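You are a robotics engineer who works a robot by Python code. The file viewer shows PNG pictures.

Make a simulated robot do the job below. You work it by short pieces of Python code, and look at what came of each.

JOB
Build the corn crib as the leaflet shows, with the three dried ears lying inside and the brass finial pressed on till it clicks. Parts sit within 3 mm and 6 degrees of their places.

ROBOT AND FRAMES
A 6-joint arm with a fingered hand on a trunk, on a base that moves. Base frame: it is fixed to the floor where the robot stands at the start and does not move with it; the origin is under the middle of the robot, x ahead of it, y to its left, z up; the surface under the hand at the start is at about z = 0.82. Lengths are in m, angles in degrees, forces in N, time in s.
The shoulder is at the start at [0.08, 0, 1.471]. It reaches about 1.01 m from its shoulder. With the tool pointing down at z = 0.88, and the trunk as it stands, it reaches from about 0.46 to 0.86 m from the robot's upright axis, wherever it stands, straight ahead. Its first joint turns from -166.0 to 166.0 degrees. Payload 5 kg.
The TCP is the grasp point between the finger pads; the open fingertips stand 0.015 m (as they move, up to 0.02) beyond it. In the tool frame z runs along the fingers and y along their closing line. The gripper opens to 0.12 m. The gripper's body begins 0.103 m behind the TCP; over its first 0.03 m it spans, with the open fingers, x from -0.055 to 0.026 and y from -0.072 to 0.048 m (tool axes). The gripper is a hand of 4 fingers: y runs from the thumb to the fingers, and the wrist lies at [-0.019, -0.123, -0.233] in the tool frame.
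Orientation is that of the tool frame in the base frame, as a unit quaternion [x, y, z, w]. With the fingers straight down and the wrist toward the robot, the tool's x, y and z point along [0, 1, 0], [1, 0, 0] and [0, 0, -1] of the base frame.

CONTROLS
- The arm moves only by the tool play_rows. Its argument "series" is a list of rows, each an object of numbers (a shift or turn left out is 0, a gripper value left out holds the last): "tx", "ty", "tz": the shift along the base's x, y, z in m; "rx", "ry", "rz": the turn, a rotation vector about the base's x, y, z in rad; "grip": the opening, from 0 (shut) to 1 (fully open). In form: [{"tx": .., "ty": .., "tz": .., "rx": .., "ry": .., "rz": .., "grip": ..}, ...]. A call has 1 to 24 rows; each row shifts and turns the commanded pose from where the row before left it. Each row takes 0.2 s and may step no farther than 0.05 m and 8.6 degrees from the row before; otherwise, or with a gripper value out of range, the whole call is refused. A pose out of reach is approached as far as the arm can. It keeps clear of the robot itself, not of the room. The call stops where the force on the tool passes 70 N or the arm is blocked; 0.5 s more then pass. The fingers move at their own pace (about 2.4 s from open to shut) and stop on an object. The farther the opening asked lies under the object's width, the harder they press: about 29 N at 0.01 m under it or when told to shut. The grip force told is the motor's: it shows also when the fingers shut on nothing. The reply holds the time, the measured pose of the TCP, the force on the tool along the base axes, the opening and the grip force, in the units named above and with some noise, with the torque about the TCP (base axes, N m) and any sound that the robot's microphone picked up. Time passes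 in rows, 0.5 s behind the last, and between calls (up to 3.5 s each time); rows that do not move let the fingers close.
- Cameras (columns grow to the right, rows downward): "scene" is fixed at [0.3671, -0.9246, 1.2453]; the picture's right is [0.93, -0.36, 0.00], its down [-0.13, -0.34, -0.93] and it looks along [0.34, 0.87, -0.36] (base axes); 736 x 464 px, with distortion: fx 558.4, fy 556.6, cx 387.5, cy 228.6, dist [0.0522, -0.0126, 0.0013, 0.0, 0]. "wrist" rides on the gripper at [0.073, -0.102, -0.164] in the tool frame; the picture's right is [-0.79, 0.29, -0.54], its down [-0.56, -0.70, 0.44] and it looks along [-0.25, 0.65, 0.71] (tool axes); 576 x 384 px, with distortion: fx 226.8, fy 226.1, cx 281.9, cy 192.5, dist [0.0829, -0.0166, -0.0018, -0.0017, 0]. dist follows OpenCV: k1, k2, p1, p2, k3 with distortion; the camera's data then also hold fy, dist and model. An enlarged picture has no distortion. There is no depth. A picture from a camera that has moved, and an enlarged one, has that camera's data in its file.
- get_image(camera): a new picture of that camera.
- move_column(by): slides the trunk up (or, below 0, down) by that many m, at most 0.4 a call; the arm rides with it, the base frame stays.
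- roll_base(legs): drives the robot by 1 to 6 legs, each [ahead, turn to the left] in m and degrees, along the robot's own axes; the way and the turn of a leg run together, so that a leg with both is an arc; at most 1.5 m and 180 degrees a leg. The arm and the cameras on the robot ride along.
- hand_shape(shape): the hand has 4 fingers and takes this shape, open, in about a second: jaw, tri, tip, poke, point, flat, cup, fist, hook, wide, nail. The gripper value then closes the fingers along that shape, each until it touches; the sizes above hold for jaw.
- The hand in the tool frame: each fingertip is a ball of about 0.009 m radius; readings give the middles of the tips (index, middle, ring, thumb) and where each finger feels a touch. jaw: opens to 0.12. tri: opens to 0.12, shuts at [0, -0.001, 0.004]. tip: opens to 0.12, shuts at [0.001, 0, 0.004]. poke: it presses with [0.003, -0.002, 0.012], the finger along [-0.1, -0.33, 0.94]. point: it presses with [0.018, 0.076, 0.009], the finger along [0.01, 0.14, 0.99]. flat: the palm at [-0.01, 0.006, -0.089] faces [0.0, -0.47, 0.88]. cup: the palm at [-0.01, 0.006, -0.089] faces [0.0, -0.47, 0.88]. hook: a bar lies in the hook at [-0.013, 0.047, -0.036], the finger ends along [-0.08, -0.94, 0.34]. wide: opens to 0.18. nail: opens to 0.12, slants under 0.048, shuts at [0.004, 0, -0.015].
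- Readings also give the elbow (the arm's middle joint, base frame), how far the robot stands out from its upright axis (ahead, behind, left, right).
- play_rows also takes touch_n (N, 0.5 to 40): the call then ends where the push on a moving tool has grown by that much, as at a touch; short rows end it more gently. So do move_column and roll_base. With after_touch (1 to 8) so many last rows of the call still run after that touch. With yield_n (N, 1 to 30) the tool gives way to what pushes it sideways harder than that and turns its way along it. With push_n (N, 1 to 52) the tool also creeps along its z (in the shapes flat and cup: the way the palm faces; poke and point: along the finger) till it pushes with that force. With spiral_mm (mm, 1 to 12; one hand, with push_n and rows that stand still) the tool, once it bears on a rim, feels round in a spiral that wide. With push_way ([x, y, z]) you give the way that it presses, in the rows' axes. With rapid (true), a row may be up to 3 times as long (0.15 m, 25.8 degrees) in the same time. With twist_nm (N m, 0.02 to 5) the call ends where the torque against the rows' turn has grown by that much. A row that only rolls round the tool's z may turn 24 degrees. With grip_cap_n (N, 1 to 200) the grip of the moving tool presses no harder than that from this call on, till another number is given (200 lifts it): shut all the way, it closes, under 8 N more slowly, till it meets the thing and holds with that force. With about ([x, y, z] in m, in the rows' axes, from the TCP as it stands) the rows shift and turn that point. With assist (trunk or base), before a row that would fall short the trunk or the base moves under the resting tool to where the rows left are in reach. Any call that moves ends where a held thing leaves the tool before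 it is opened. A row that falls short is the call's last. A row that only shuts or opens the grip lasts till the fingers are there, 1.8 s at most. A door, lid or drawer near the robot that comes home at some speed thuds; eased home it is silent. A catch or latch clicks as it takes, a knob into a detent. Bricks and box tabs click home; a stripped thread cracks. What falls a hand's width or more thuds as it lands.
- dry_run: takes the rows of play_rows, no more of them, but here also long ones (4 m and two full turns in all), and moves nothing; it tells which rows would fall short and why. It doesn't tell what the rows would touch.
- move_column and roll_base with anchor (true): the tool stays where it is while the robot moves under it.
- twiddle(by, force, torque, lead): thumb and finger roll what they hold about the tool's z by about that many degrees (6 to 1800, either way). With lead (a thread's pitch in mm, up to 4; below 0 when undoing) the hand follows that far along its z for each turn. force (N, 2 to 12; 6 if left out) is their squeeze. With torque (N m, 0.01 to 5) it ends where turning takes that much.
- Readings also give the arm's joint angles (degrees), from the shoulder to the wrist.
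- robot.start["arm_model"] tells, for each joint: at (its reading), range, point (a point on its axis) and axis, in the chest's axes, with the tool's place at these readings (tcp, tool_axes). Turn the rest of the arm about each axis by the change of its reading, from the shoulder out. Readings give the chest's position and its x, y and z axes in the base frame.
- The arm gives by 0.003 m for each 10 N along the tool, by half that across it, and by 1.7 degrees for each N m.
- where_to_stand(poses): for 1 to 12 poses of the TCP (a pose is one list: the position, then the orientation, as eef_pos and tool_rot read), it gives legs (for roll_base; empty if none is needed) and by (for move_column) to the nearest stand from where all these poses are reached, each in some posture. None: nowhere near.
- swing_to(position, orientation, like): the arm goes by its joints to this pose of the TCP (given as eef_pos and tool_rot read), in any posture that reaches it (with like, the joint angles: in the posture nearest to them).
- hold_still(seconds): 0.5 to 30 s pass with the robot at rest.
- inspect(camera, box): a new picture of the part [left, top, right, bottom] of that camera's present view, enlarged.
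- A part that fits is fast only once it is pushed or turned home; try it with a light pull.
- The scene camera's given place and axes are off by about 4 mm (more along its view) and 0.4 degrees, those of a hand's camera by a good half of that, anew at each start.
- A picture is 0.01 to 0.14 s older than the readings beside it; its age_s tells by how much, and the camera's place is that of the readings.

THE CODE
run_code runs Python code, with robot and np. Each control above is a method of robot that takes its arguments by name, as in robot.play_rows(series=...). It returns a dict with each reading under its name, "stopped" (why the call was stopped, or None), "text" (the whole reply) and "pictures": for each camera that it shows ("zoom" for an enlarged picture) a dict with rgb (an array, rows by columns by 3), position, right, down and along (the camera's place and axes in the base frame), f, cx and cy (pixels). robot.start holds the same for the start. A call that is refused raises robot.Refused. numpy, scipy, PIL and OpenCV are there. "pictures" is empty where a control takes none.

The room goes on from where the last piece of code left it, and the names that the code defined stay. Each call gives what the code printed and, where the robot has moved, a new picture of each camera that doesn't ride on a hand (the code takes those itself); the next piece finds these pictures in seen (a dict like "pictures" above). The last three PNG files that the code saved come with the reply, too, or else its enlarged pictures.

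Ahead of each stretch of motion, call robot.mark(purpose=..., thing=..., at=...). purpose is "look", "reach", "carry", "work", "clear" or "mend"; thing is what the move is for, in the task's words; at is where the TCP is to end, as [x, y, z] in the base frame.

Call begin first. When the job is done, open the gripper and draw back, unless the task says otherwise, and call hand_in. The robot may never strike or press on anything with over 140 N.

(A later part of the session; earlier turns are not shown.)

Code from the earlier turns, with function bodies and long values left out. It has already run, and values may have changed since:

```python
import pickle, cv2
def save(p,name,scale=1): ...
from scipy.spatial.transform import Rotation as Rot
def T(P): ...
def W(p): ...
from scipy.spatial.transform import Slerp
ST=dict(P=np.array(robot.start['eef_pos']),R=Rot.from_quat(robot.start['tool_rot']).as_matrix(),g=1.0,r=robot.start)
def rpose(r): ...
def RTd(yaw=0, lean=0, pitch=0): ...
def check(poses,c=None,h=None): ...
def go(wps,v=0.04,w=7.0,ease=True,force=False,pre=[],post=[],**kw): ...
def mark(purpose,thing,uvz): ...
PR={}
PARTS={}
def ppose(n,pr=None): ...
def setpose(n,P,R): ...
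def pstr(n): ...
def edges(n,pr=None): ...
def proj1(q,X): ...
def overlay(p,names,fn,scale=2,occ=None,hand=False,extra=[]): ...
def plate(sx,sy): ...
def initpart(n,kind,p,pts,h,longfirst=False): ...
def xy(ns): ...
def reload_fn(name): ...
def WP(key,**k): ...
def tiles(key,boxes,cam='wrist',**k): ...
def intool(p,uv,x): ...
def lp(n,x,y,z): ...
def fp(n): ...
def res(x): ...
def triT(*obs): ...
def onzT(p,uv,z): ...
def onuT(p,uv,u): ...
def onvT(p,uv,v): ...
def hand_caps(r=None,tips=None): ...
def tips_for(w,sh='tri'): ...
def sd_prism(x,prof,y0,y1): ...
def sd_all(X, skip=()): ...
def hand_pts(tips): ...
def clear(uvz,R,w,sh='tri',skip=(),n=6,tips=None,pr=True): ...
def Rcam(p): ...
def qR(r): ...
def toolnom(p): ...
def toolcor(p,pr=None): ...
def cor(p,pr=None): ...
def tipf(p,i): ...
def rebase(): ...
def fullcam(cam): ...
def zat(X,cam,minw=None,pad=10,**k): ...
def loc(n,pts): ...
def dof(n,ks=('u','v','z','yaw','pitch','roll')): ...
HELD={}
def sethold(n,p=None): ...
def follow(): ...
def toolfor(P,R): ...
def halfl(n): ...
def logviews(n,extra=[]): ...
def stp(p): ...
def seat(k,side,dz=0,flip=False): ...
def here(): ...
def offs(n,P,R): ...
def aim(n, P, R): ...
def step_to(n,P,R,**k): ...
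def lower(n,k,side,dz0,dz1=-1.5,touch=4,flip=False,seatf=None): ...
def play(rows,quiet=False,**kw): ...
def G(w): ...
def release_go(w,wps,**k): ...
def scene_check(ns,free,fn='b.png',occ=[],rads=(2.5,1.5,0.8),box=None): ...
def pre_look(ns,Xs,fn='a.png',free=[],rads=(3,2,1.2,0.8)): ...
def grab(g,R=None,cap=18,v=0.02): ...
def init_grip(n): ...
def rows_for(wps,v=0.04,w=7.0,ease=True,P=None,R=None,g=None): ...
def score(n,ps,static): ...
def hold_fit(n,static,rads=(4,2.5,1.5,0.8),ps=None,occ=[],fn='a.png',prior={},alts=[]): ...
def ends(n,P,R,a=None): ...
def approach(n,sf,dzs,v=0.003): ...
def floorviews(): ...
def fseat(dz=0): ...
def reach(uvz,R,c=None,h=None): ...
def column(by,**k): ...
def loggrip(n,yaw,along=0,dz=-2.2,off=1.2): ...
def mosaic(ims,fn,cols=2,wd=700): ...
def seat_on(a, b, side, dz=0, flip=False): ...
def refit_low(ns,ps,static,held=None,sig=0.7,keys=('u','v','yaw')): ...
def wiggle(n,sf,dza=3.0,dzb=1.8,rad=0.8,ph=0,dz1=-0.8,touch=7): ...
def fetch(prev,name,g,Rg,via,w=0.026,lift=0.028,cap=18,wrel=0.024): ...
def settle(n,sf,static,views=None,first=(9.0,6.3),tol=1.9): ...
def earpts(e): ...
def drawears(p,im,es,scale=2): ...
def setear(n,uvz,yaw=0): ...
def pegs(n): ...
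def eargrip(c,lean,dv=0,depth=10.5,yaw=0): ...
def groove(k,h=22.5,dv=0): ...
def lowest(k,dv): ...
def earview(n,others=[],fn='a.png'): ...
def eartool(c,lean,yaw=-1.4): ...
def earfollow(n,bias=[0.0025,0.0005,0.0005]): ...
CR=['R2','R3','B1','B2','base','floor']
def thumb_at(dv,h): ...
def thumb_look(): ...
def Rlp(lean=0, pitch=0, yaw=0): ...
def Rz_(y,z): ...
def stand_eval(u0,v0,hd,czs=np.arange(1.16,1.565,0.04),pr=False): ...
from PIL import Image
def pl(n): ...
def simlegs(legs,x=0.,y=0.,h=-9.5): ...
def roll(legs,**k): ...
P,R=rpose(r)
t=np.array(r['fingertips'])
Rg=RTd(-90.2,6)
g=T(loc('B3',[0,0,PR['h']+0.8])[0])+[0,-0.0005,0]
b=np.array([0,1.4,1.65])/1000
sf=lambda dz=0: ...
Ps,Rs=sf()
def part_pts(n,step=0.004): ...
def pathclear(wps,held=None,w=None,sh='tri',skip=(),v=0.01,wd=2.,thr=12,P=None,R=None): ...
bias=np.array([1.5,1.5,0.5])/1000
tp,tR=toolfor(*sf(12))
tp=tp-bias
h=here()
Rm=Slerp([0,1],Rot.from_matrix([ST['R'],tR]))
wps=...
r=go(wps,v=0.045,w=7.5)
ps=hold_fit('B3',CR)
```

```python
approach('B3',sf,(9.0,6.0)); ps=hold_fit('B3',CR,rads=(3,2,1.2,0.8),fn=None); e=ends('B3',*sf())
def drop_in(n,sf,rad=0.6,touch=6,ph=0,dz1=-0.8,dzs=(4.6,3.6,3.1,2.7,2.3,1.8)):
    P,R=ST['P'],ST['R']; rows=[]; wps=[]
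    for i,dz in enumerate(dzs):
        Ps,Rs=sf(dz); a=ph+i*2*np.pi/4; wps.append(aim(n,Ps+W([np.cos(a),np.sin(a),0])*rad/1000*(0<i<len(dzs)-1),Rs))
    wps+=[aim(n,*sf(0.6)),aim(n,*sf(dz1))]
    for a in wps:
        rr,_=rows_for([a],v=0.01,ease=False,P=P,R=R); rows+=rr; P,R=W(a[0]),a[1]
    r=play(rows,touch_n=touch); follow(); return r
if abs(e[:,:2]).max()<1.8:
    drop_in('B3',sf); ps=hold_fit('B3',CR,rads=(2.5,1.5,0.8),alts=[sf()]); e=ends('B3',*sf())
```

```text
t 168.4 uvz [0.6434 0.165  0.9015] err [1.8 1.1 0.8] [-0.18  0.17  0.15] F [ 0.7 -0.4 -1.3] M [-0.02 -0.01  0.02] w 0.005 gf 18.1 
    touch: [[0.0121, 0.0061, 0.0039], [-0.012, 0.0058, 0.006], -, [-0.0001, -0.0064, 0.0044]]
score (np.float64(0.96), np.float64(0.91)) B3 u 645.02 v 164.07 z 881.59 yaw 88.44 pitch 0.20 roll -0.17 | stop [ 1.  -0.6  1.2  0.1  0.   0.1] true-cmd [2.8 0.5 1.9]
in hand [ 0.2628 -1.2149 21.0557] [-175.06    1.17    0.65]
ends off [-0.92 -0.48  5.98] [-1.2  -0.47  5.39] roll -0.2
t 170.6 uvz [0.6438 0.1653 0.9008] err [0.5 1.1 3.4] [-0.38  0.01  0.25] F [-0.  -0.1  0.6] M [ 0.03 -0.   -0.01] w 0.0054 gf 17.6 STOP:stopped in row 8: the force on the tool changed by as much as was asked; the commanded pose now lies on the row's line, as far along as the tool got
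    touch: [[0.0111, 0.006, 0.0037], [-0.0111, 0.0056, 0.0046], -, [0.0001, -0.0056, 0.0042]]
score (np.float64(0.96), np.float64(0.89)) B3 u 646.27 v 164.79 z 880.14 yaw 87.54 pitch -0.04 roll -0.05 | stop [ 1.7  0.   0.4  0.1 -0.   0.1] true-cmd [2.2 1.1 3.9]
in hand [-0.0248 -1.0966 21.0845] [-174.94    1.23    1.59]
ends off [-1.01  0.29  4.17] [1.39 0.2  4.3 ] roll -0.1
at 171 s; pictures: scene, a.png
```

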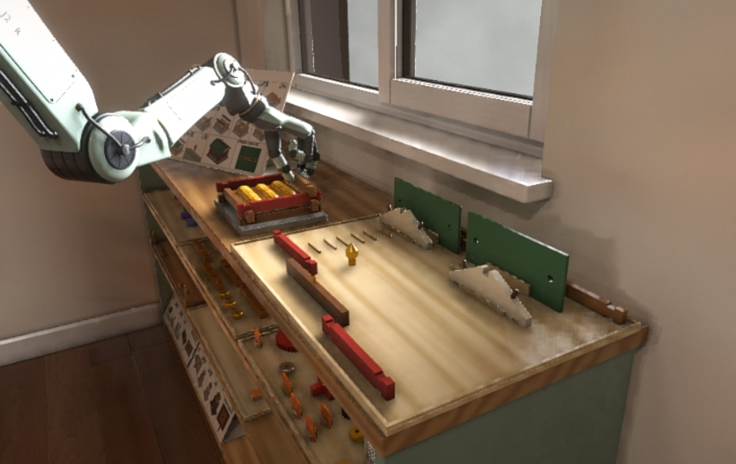

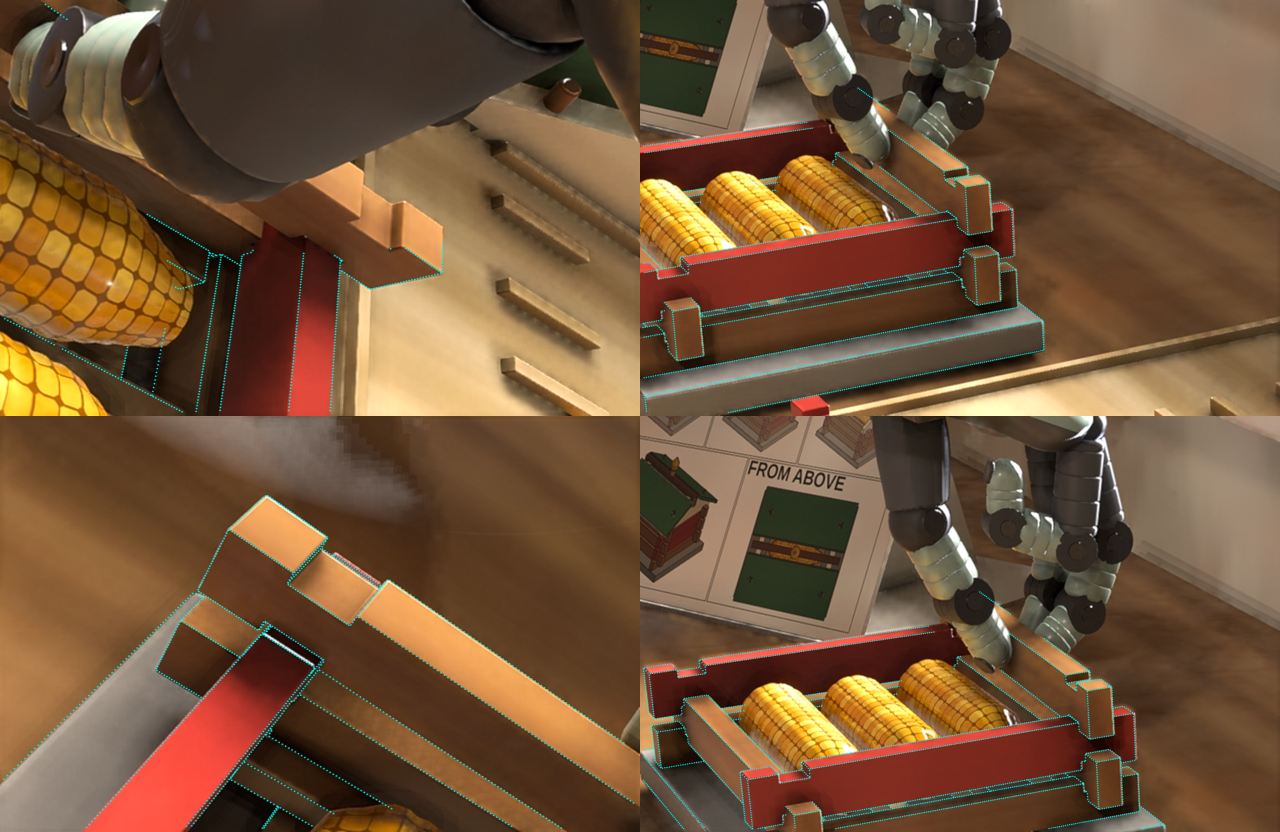

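```python
drop_in('B3',sf,rad=0.7,touch=7,dzs=(4.6,4.0,3.5,3.1,2.7,2.3,1.8)); ps=hold_fit('B3',CR,rads=(2.5,1.5,0.8),alts=[sf()]); e=ends('B3',*sf())
```

```text
t 173.2 uvz [0.6456 0.1659 0.8995] err [2.5 1.2 4.1] [-0.27  0.03 -0.08] F [ 1.  -0.3  0.5] M [ 0.03  0.04 -0.01] w 0.0055 gf 17.9 STOP:stopped in row 9: the force on the tool changed by as much as was asked; the commanded pose now lies on the row's line, as far along as the tool got
    touch: [[0.0112, 0.006, 0.0042], [-0.0116, 0.0062, 0.0048], -, [-0.0001, -0.0057, 0.0037]]
score (np.float64(0.97), np.float64(0.88)) B3 u 646.63 v 165.15 z 878.73 yaw 88.82 pitch 0.13 roll 0.31 | stop [ 0.3 -0.2  0.3  0.2  0.   0. ] true-cmd [2.8 1.  4.4]
in hand [-0.0009 -1.1367 21.0978] [-174.65    1.2     0.75]
ends off [1.26 0.59 3.02] [-0.15  0.62  2.64] roll 0.3
at 173 s; pictures: scene, a.png
```

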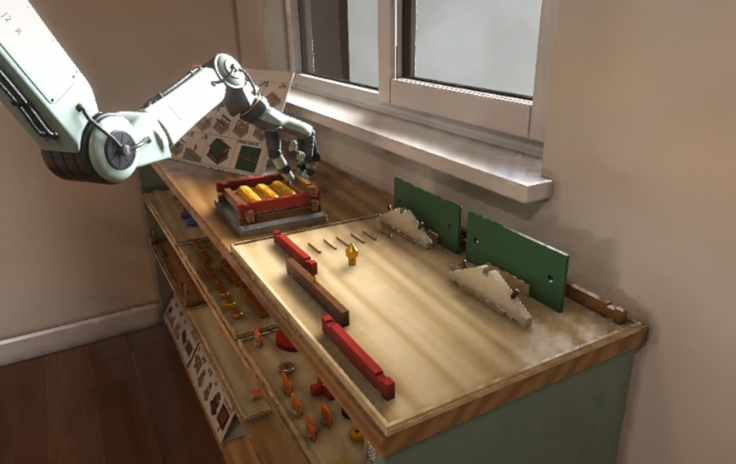

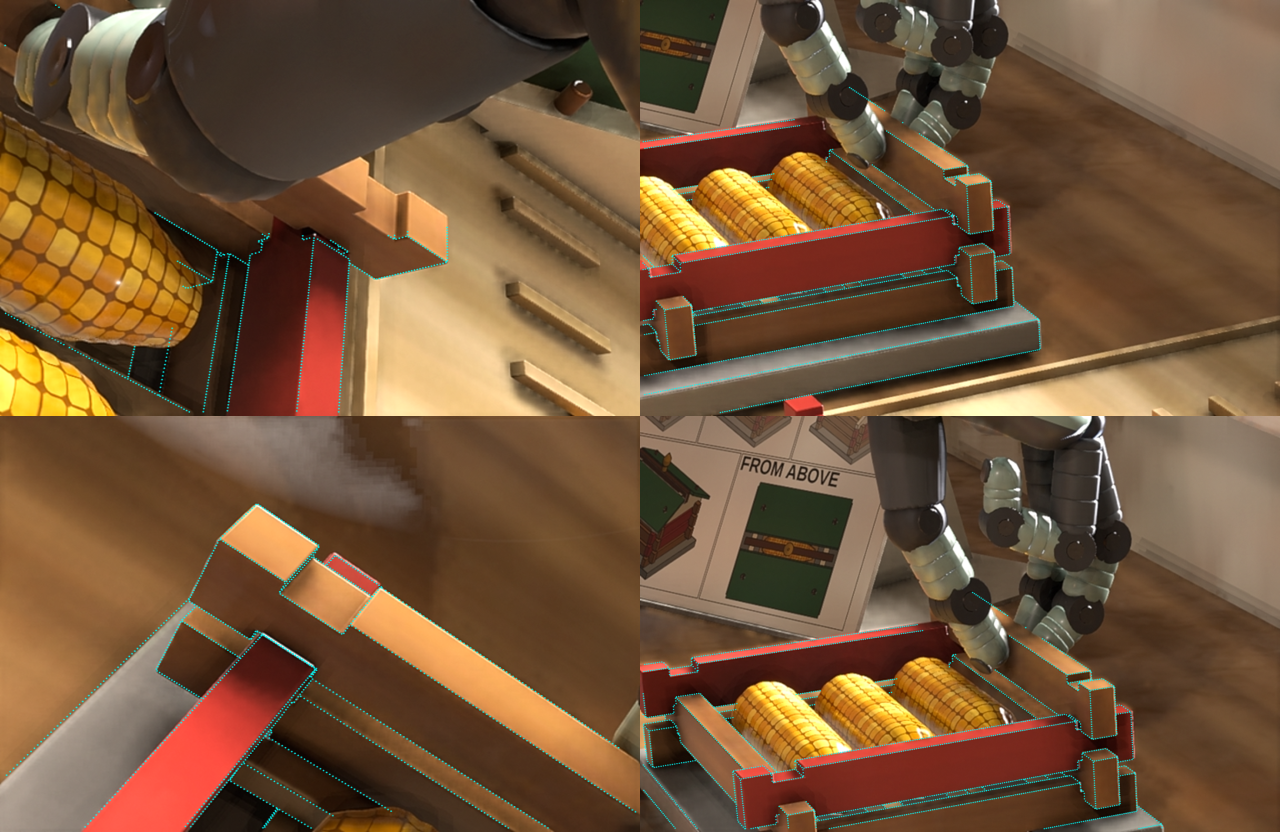

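```python
def corners(n,low,static,a=None,fn='a.png'):
    a=a or {'B':85,'ridge':85,'R':68,'gable':68}[PARTS[n]['kind']]; ps=[]
    for s in (-1,1):
        X=loc(n,[[s*a+x,y,z] for x in (-14,20*1) for y in (-14,14) for z in (-22,22)])
        ps+=[zat(X,'wrist',minw=96,pad=2,n=4),zat(X,'scene',minw=122,pad=2,n=4)]
    ps=[p for p in ps if p]
    refit_low(low,ps,static,n,keys=('u','v','yaw','z','roll')); print(pstr(n))
    mosaic([overlay(p,[n]+low+static,None) for p in ps],fn,wd=700); return ps
ps=corners('B3',['R2','R3'],['B1','B2','base','floor']); e=ends('B3',*sf())
mosaic([Image.fromarray(p['rgb']) for p in ps],'b.png',wd=700)
```

```text
R2 u 580.93 v 251.81 z 861.83 yaw -1.62 pitch -0.06 roll -0.15
   R3 u 576.28 v 81.60 z 861.89 yaw -1.03 pitch -0.07 roll 0.37
B3 u 646.86 v 165.42 z 878.49 yaw 88.86 pitch 0.17 roll 0.23
ends off [0.88 0.3  2.84] [-0.37  0.33  2.34] roll 0.2
Traceback (most recent call last):
  File "code97", line 10, in <module>
    mosaic([Image.fromarray(p['rgb']) for p in ps],'b.png',wd=700)
    ~~~~~~^^^^^^^^^^^^^^^^^^^^^^^^^^^^^^^^^^^^^^^^^^^^^^^^^^^^^^^^
  File "code49", line 3, in mosaic
    if fn: _mosaic(ims,fn,cols,wd)
           ~~~~~~~^^^^^^^^^^^^^^^^
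  File "code28", line 27, in mosaic
    ims=[cv2.resize(i,(wd,int(wd*0.65)),interpolation=cv2.INTER_AREA) for i in ims]
         ~~~~~~~~~~^^^^^^^^^^^^^^^^^^^^^^^^^^^^^^^^^^^^^^^^^^^^^^^^^^
cv2.error: OpenCV(4.12.0) :-1: error: (-5:Bad argument) in function 'resize'
> Overload resolution failed:
>  - src is not a numpy array, neither a scalar
>  - Expected Ptr<cv::UMat> for argument 'src'
at 173 s; pictures: a.png
```

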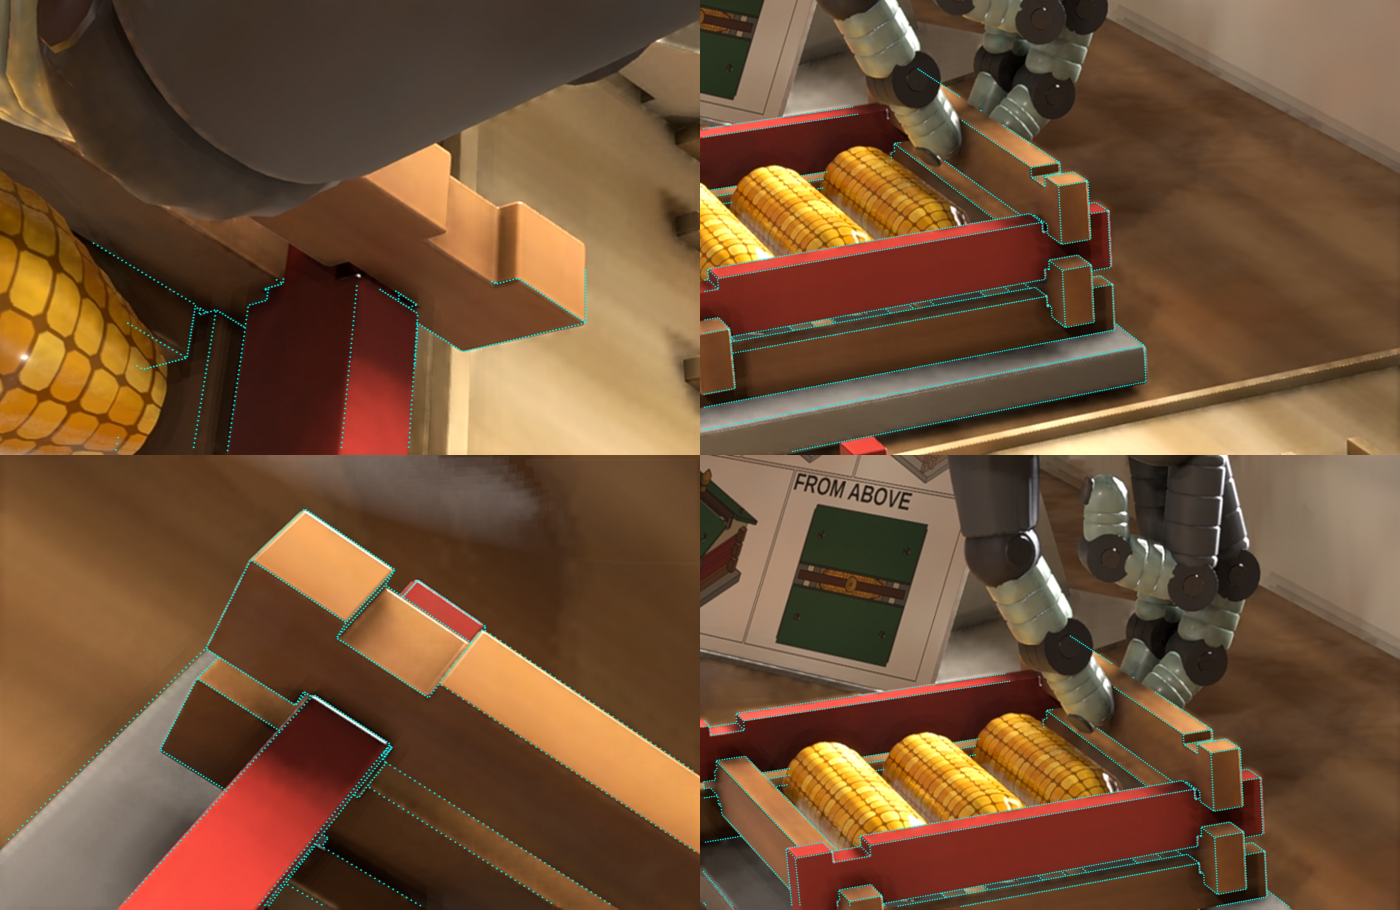

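```python
approach('B3',sf,(2.2,1.2,0.3,-0.3)); follow(); ps=hold_fit('B3',CR,rads=(2.5,1.5,0.8),alts=[sf()]); e=ends('B3',*sf())
```

```text
t 174.2 uvz [0.6444 0.1656 0.8977] err [1.6 1.3 5.2] [-0.05 -0.18  0.04] F [-0.5 -0.  -0.7] M [-0.06  0.01 -0.03] w 0.0055 gf 17.7 
    touch: [[0.011, 0.0064, 0.004], [-0.0105, 0.0064, 0.0048], -, [0.0005, -0.0056, 0.0038]]
score (np.float64(0.95), np.float64(0.9)) B3 u 646.45 v 164.82 z 876.47 yaw 88.52 pitch -0.26 roll -0.04 | stop [ 1.5 -0.4 -0.5  0.1  0.   0. ] true-cmd [3.1 0.9 4.7]
in hand [-0.0394 -1.3561 20.7066] [-174.61    1.11    0.59]
ends off [-0.01 -0.29  0.18] [-0.28 -0.28  0.95] roll -0.0
at 174 s; pictures: scene, a.png
```

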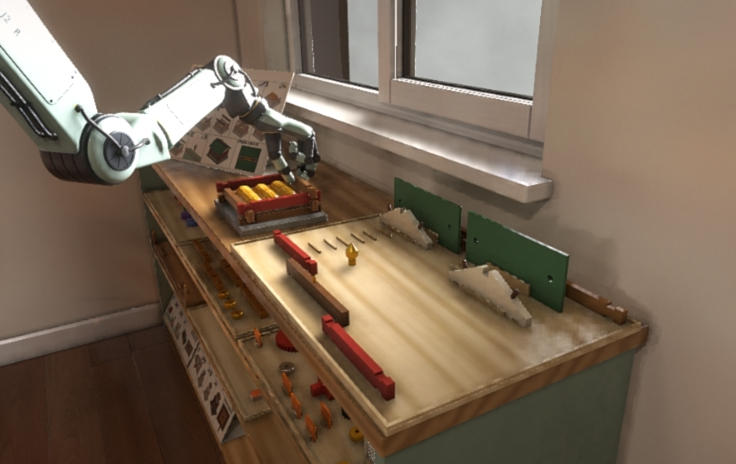

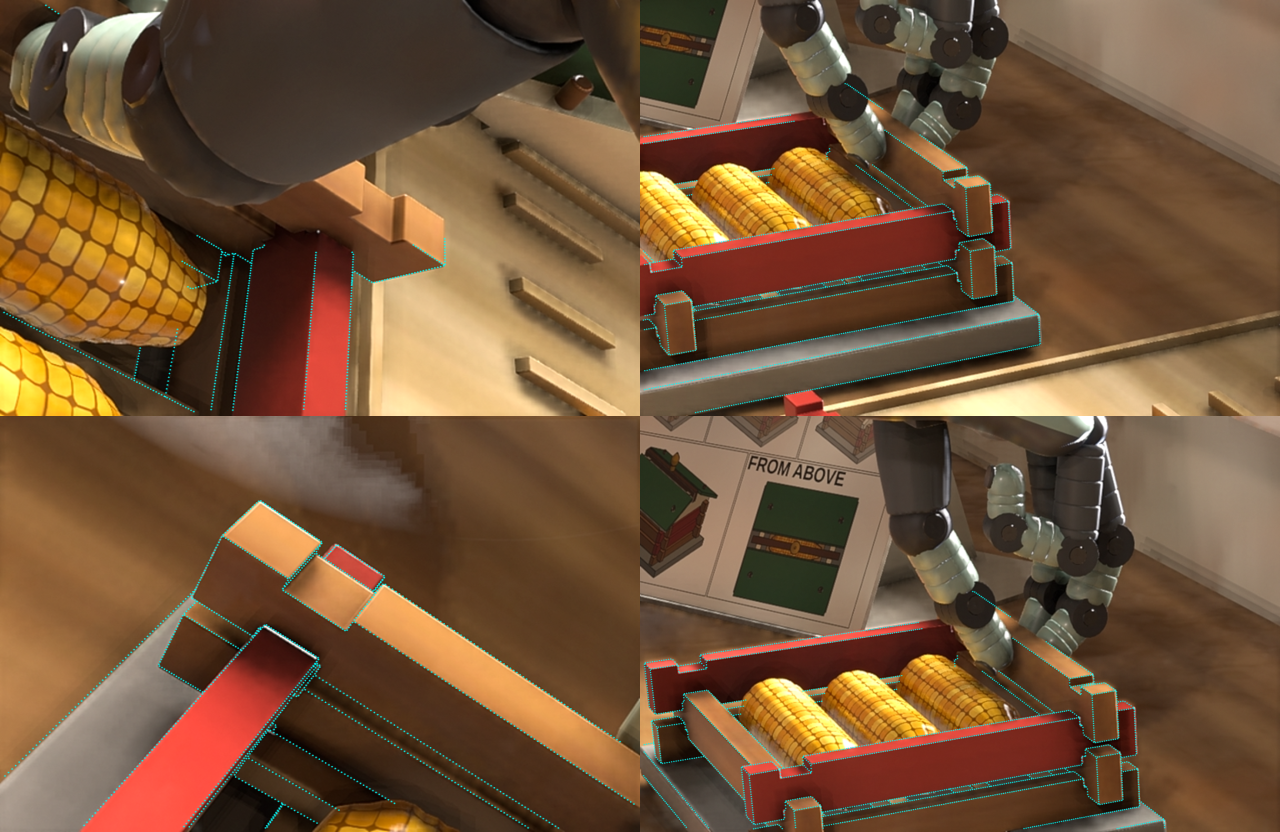

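```python
ST['P']=ST['P']+[0,0,0.0028]; CR.append('B3')
_hp=hand_pts
def hand_pts(tips):
    X,Rr,N=_hp(tips); C=hand_caps(tips=tips); E=[];En=[]
    for i,nm in ((2,'in'),(5,'mn'),(12,'tn')):
        a,b,_=C[i]; al=(b-a)/np.linalg.norm(b-a); do=np.cross([1,0,0],al); do/=np.linalg.norm(do); do=do*(1 if nm=='tn' else -1)
        for s in (-3,2,7):
            for x in (-3,3): E.append(b+(do*8.7+al*s+[x,0,0])/1000); En.append(nm)
    return np.vstack([X,E]),np.r_[Rr,[1.0]*len(E)],N+En
X,Rr,N=hand_pts(tips_for(0.0072)); print([(n,np.round(x*1000,1)) for x,n in zip(X,N) if n in('in','tn')][4::6])
def tipz(g,R,w,sh='tri'):
    t=np.array(tips_for(w,sh)); return np.round(np.array([T(W(g)+R@x) for x in t[[0,1,3]]])*1000,1)
for lean in (17,20,23,26):
  for dz in (-1,):
    Rg=RTd(-0.6,lean); top=849.35
    t=tipz(np.array([0.840,-0.508,0.849]),Rg,0.0072); dzz=(top-3.0-t[:2,2].mean())/1000; du=(839.4-(t[:2,0].mean()+t[2,0])/2)/1000
    g=np.array([0.840+du,-0.508,0.849+dzz]); print('lean',lean,tipz(g,Rg,0.0072)[1:])
    clear(g,Rg,0.0072,skip=('B4',),n=5); clear(g,Rg,0.020,n=5); clear(g+[0,0,0.008],Rg,0.020,n=5)
```

```text
[('in', array([ 8. , 12.7, 16.2])), ('tn', array([ -3. , -15.4,  14.3]))]
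lean 17 [[ 851.9 -519.6  846.7]
 [ 827.2 -507.9  840.2]]
[ 838.2 -508.   847.2] [(-0.0, 'rimB', 'in'), (0.5, 'trayf', 'tn'), (3.7, 'wall', 'm1'), (4.5, 'table', 'tn'), (5.0, 'P2', 't0')]
[ 838.2 -508.   847.2] [(-1.4, 'trayf', 'tn'), (-0.9, 'wall', 'm1'), (2.5, 'B4', 't3'), (2.6, 'table', 'tn'), (3.1, 'rimB', 'mn')]
[ 838.2 -508.   855.2] [(-0.9, 'wall', 'm1'), (2.5, 'B4', 't3'), (5.9, 'P2', 't0'), (6.6, 'trayf', 'tn'), (10.4, 'rimB', 'in')]
lean 20 [[ 851.7 -519.6  846.8]
 [ 827.3 -507.9  838.9]]
[ 838.  -508.   846.5] [(-0.7, 'trayf', 'tn'), (0.2, 'rimB', 'in'), (3.3, 'table', 'tn'), (6.1, 'P2', 't0'), (6.5, 'wall', 'm1')]
[ 838.  -508.   846.5] [(-3.0, 'trayf', 'tn'), (1.0, 'table', 'tn'), (2.1, 'wall', 'm1'), (2.2, 'B4', 't3'), (3.6, 'rimB', 'mn')]
[ 838.  -508.   854.5] [(2.1, 'wall', 'm1'), (2.2, 'B4', 't3'), (5.0, 'trayf', 'tn'), (7.3, 'P2', 't0'), (9.0, 'table', 'tn')]
lean 23 [[ 851.5 -519.6  846.8]
 [ 827.5 -507.9  837.7]]
[ 837.8 -508.   845.8] [(-1.9, 'trayf', 'tn'), (0.4, 'rimB', 'in'), (2.1, 'table', 'tn'), (7.4, 'P2', 't0'), (9.5, 'wall', 'm1')]
[ 837.8 -508.   845.8] [(-4.5, 'trayf', 'tn'), (-0.5, 'table', 'tn'), (1.9, 'B4', 't3'), (4.2, 'rimB', 'mn'), (5.2, 'wall', 'm1')]
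[ 837.8 -508.   853.8] [(1.9, 'B4', 't3'), (3.5, 'trayf', 'tn'), (5.2, 'wall', 'm1'), (7.5, 'table', 'tn'), (9.0, 'P2', 't0')]
lean 26 [[ 851.2 -519.6  846.8]
 [ 827.8 -507.9  836.4]]
[ 837.6 -508.   845.1] [(-3.0, 'trayf', 'tn'), (0.6, 'rimB', 'in'), (1.0, 'table', 'tn'), (9.0, 'P2', 't0'), (12.5, 'wall', 'm1')]
[ 837.6 -508.   845.1] [(-3.9, 'trayf', 't3'), (-2.0, 'table', 'tn'), (1.5, 'B4', 't3'), (4.7, 'rimB', 'mn'), (8.4, 'wall', 'm1')]
[ 837.6 -508.   853.1] [(1.5, 'B4', 't3'), (2.0, 'trayf', 'tn'), (6.0, 'table', 'tn'), (8.4, 'wall', 'm1'), (9.8, 'P2', 't2')]
at 174 s; pictures: none, as the robot has not moved
```

```python
Rg=RTd(-0.6,19.5); g=np.array([0.8368,-0.508,0.8475]); print(tipz(g,Rg,0.022),tipz(g,Rg,0.0072))
clear(g,Rg,0.022); 
h=here(); bias=np.array([1.5,1.2,1.8])/1000
hov=g+[-0.008,0,0.022]
wps=[([0.655,0.10,0.955],None,None,0.04),([0.70,-0.36,0.975],RTd(-0.6,15),0.022),([0.765,-0.525,0.955],Rg,None,0.04),(g+[-0.022,-0.008,0.055],Rg,None,0.03),(hov-bias,Rg,None,0.018)]
pathclear([(h+[0,0,0.028],None,0.024)]+wps,None,0.022,skip=('B3',))
mark('clear','brown log',h+[0,0,0.028]); release_go(0.024,[(h+[0,0,0.028],None)],v=0.025)
mark('reach','brown log',g); r=go(wps,v=0.045,w=7.5)
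ps=pre_look(['B4','B5','P2','G2'],[loc('B4',[[-105,0,0],[-70,0,22]]),loc('B4',[[-50,0,0],[0,0,22]]),W(np.array([0.79,-0.4857,0.87]))+np.array([[0,0,0.05],[0,0,-0.04]]),loc('G2',[[-88,0,0],[-30,0,50]])])
P,R=rpose(r); save(zat([P+[0,0,-0.04],P+[0.06,0,0.07]],'scene',pad=20),'b.png',1)
```

```text
[[ 857.  -497.2  849.3]
 [ 857.5 -519.7  850.1]
 [ 819.1 -507.8  837.5]] [[ 850.  -497.1  846.8]
 [ 850.5 -519.6  847.6]
 [ 826.1 -507.9  840. ]]
[ 836.8 -508.   847.5] [(-2.1, 'trayf', 'tn'), (1.9, 'table', 'tn'), (2.4, 'wall', 'm1'), (2.5, 'B4', 'i3'), (4.5, 'rimB', 'mn'), (7.9, 'P2', 't0')]
hand {'E1': (10.1, 'tn', [643, 164, 905]), 'B4': (10.9, 'mn', [827, -509, 868]), 'P2': (11.1, 't2', [827, -509, 868]), 'wall': (11.9, 'm1', [827, -509, 868])}
reach 32
t 176.4 uvz [0.6445 0.1657 0.9237] err [1.7 1.4 0.4] [-0.04 -0.18 -0.2 ] F [-1.4  0.  -0.7] M [-0.02 -0.02  0.02] w 0.0249 gf 0.0 
t 181.3 uvz [ 0.8282 -0.5076  0.8701] err [0.9 1.6 2.4] [0.11 0.22 0.17] F [ 0.1  0.2 -0.2] M [-0.   -0.01  0.  ] w 0.0226 gf 0.1 
fit n=596 med|res| 0.08 mm 
   stop [-0.95 -2.16 -0.92 -0.05 -0.    0.07] true-cmd [-0.07 -0.51  1.48] [0.09 0.18 0.19]
at 181 s; pictures: scene, a.png, b.png
```

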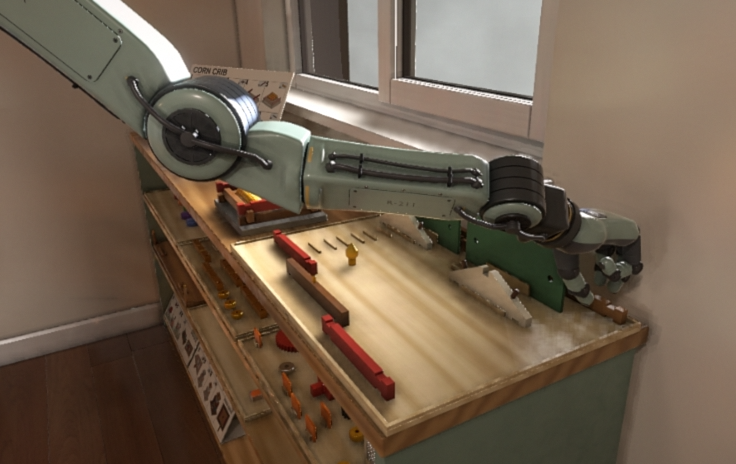

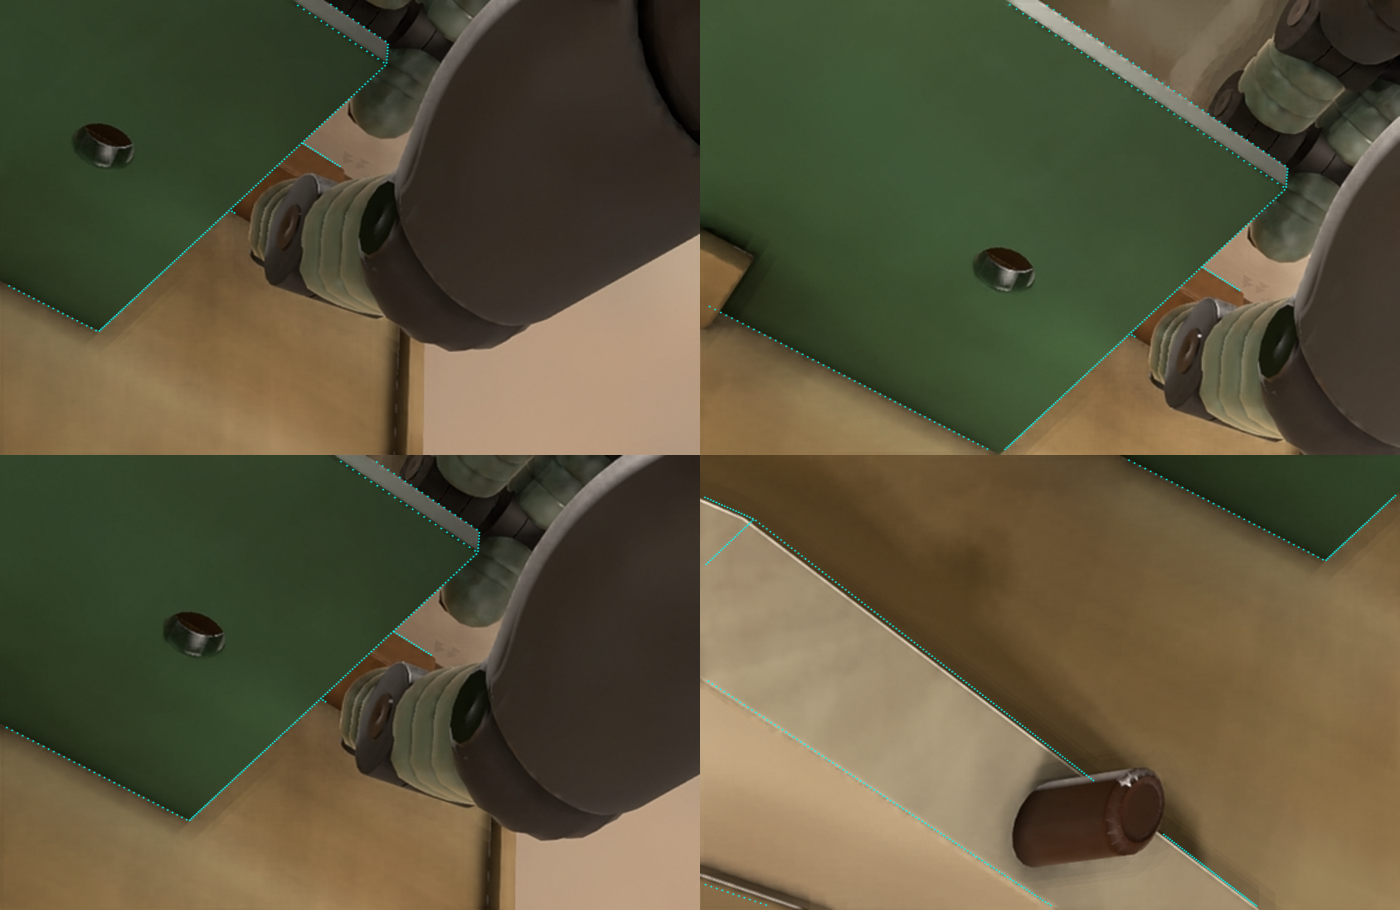

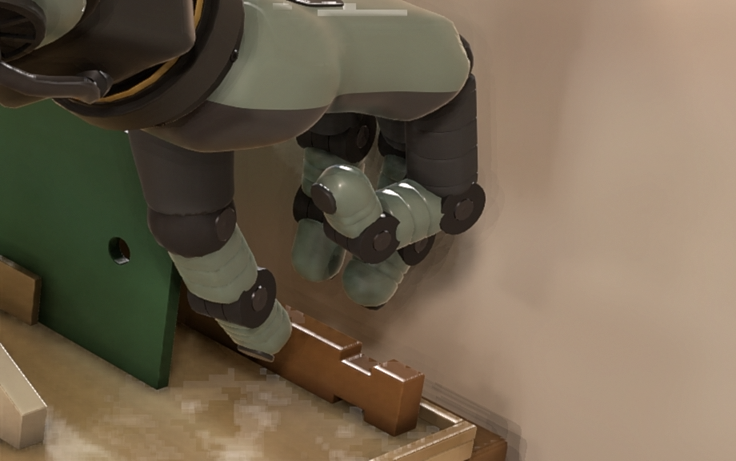

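```python
def handov(p,fn,tool=None,names=[]):
    r=ST['r']; P,R=tool or rpose(r); X,Rr,N=hand_pts(r['fingertips']); X=P+X@R.T; q=cor(p); uv=proj1(q,X)*2
    im=np.ascontiguousarray(overlay(p,names,None)) if names else cv2.resize(p['rgb'],None,fx=2,fy=2,interpolation=cv2.INTER_CUBIC)
    d=(X-q['position'])@q['along']; last={n:i for i,n in enumerate(N)}
    for i,(a,rr,n) in enumerate(zip(uv,Rr,N)):
        if n in('in','mn','tn') or (i==last[n] and n[0] in 'imt'): cv2.circle(im,(int(a[0]),int(a[1])),max(1,int(2*p['f']*rr/1000/d[i])),(255,255,0) if rr>2 else (255,0,0),1)
    Image.fromarray(im).save(fn)
P,R=rpose(r); p=zat([P+[0,0,-0.04],P+[0.06,0,0.05]],'scene',pad=8,n=4); handov(p,'b.png',toolcor(ps[0]),['B4','P2'])
```

```text
at 181 s; pictures: b.png
```

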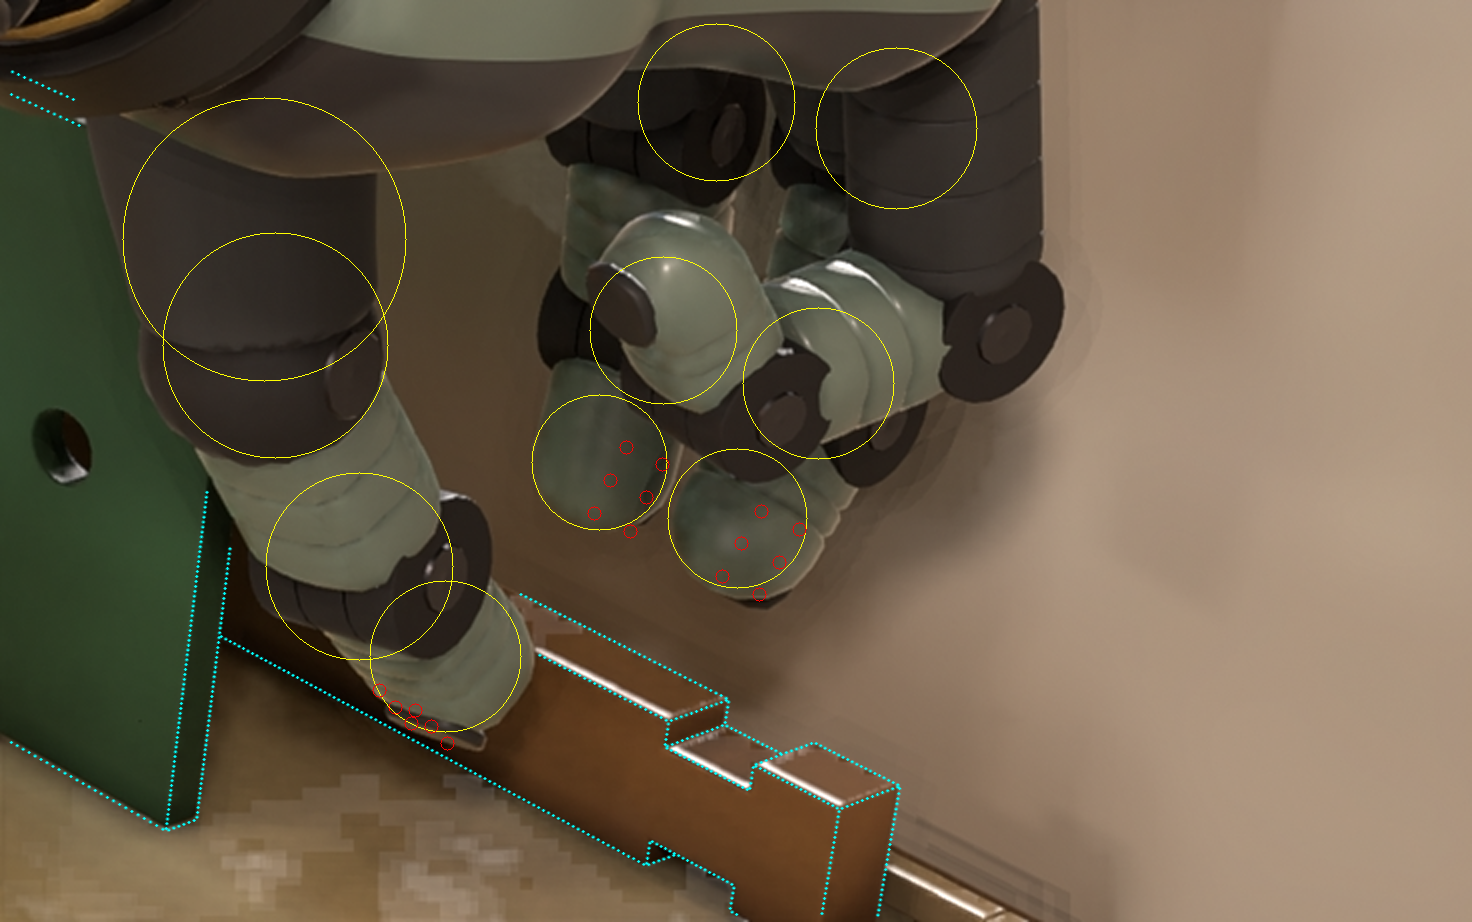

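```python
Pt,Rt=toolcor(ps[0]); print(T(Pt))
for nm,uv,vv in (('ringPIP',(1004,334),-508-34-10),('ringDIP',(783,417),-508-34-9),('midDIP',(890,430),-508-11.5-9),('idxPIP',(728,137),-508+11.5-10),('thIP',(446,568),-508-10)):
    X=onvT(p,(uv[0]/2,uv[1]/2),vv); print(nm,X,np.round(Rt.T@(W(X/1000)-Pt)*1000,1))
for c in hand_caps(r)[:9]: print(np.round(c[1]*1000,1),np.round(T(Pt+Rt@c[1])*1000,1))
```

```text
[ 0.8272 -0.5097  0.8692]
ringPIP [ 750.6 -552.   957.3] [ -42.7  -42.9 -108.5]
ringDIP [ 733.9 -551.   955.6] [ -41.8  -59.2 -112.4]
midDIP [ 771.9 -528.5  937.2] [-19.1 -29.6 -82.5]
idxPIP [ 781.1 -506.5  946.4] [  3.  -18.  -88.1]
thIP [ 746.7 -518.   930. ] [ -8.8 -55.8 -84. ]
[ 11.4  49.3 -37.6] [ 861.4 -498.6  921. ]
[11.3 35.  -8.4] [ 857.5 -498.6  888.7]
[11.3 20.7  4.9] [ 848.5 -498.6  871.4]
[-10.9  56.5 -38.4] [ 867.8 -521.   924.1]
[-10.5  38.4  -7.6] [ 860.9 -520.5  889. ]
[-10.3  21.6   4.2] [ 848.9 -520.2  872.3]
[-32.9  28.  -38.3] [ 840.8 -542.8  914.6]
[-32.2  -7.3 -45.5] [ 805.  -541.8  909.6]
[-32.5  -8.4 -66. ] [ 797.2 -542.1  928.6]
at 181 s; pictures: none, as the robot has not moved
```

```python
for nm,uv,vv in (('ringPIP',(1004,334),-509.7-33-10),('ringDIP',(783,417),-509.7-32.5-9),('midDIP',(890,430),-509.7-10.5-9),('idxPIP',(728,137),-509.7+11.4-10),('thIP',(446,568),-509.7-10)):
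    X=onvT(p,uv,vv); print(nm,X,np.round(Rt.T@(W(X/1000)-Pt)*1000,1))
```

```text
ringPIP [ 849.4 -552.7  912.1] [-42.8  35.4 -33.1]
ringDIP [ 810.3 -551.2  910. ] [-41.5  -2.2 -44.1]
midDIP [ 864.6 -529.2  885.1] [-19.2  40.7  -2.6]
idxPIP [ 851.2 -508.3  922. ] [  1.7  40.1 -41.9]
thIP [ 792.5 -519.7  880.2] [-10.2 -29.1 -21.9]
at 181 s; pictures: none, as the robot has not moved
```

```python
b=np.array([-0.1,-0.8,1.5])/1000
r=go([(g-b+[-0.0005,0,0.009],Rg,None,0.008),(g-b+[0,0,0.003],Rg,0.021,0.004)],touch_n=3,ease=False)
if not r['stopped']:
    r=play([dict(tz=-0.0015,grip=0.016/0.12),dict(tz=-0.0015,grip=0.010/0.12),dict(grip=0.0),{},{}],grip_cap_n=18)
    print(r['fingertips']); PARTS['B4']['ontray']=False
    P,R=rpose(r); p=zat([P+[0,0,-0.03],P+[0.04,0,0.03],loc('B4',[-105,0,0])[0]],'scene',pad=8,n=4); handov(p,'b.png',None,['B4','P2'])
```

```text
t 182.7 uvz [ 0.8367 -0.5063  0.85  ] err [-0.2  0.9  1. ] [0.18 0.13 0.18] F [-1.  -0.2  1.6] M [ 0.02 -0.    0.01] w 0.0221 gf 0.1 
    touch: [-, -, -, [0.0058, -0.0237, 0.0149]]
t 184.4 uvz [ 0.8378 -0.5065  0.847 ] err [0.9 0.7 1. ] [0.18 0.13 0.18] F [-0.2 -0.6  0.6] M [0.03 0.   0.02] w 0.0142 gf 17.8 
    touch: [[0.0114, 0.0076, 0.0026], [-0.0118, 0.0075, 0.0016], -, [0.001, -0.0037, 0.0038]]
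[[0.0107, 0.0148, 0.0032], [-0.0123, 0.016, 0.0032], [-0.0326, -0.0058, -0.0767], [0.0002, -0.0112, 0.0014]]
at 184 s; pictures: scene, b.png
```

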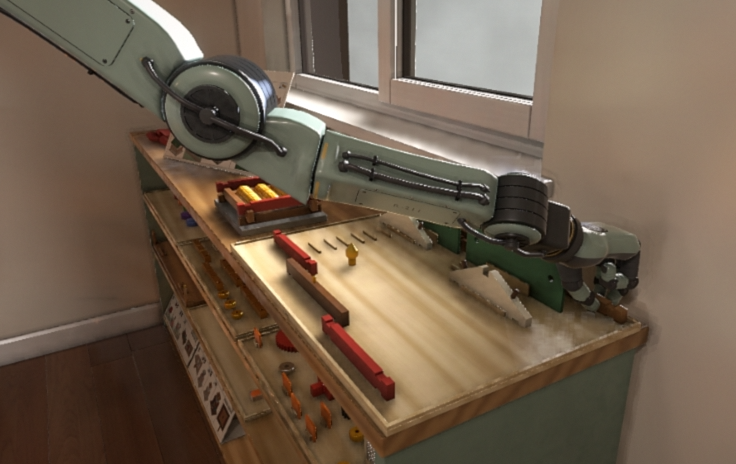

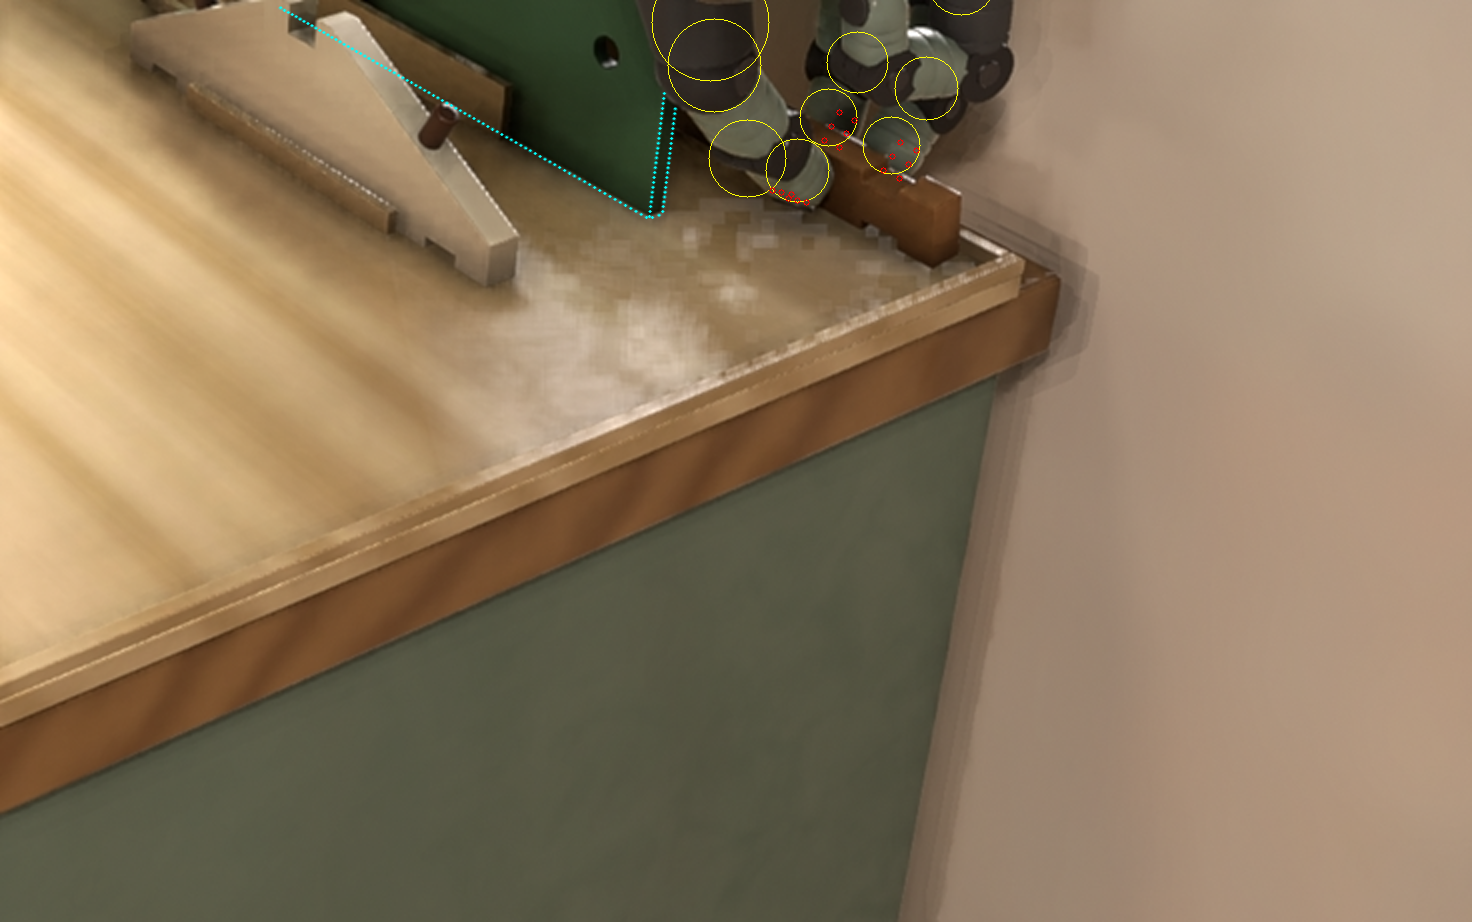

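```python
print({k:PR[k] for k in dof('B4')}); PR['B4.z']=PR['ztray']
for n in PARTS:
    if PARTS[n]['ontray']: P_,R_=ppose(n); setpose(n,P_,R_)
p=zat(loc('B4',[[-105,0,0],[-105,0,22],[-40,0,0],[-40,0,22]]),'scene',pad=4,n=4)
pw=zat(loc('B4',[[-105,0,0],[-105,0,22],[-40,0,0],[-40,0,22]]),'wrist',pad=14,n=4)
mosaic([overlay(p,['B4','P2'],None),overlay(pw,['B4','P2'],None)],'a.png',wd=736); save(p,'b.png',2)
```

```text
{'B4.u': 839.973062341234, 'B4.v': -447.2966697060287, 'B4.z': 0.0, 'B4.yaw': 89.40928976539892, 'B4.pitch': 0.0, 'B4.roll': 0.0}
at 184 s; pictures: a.png, b.png
```

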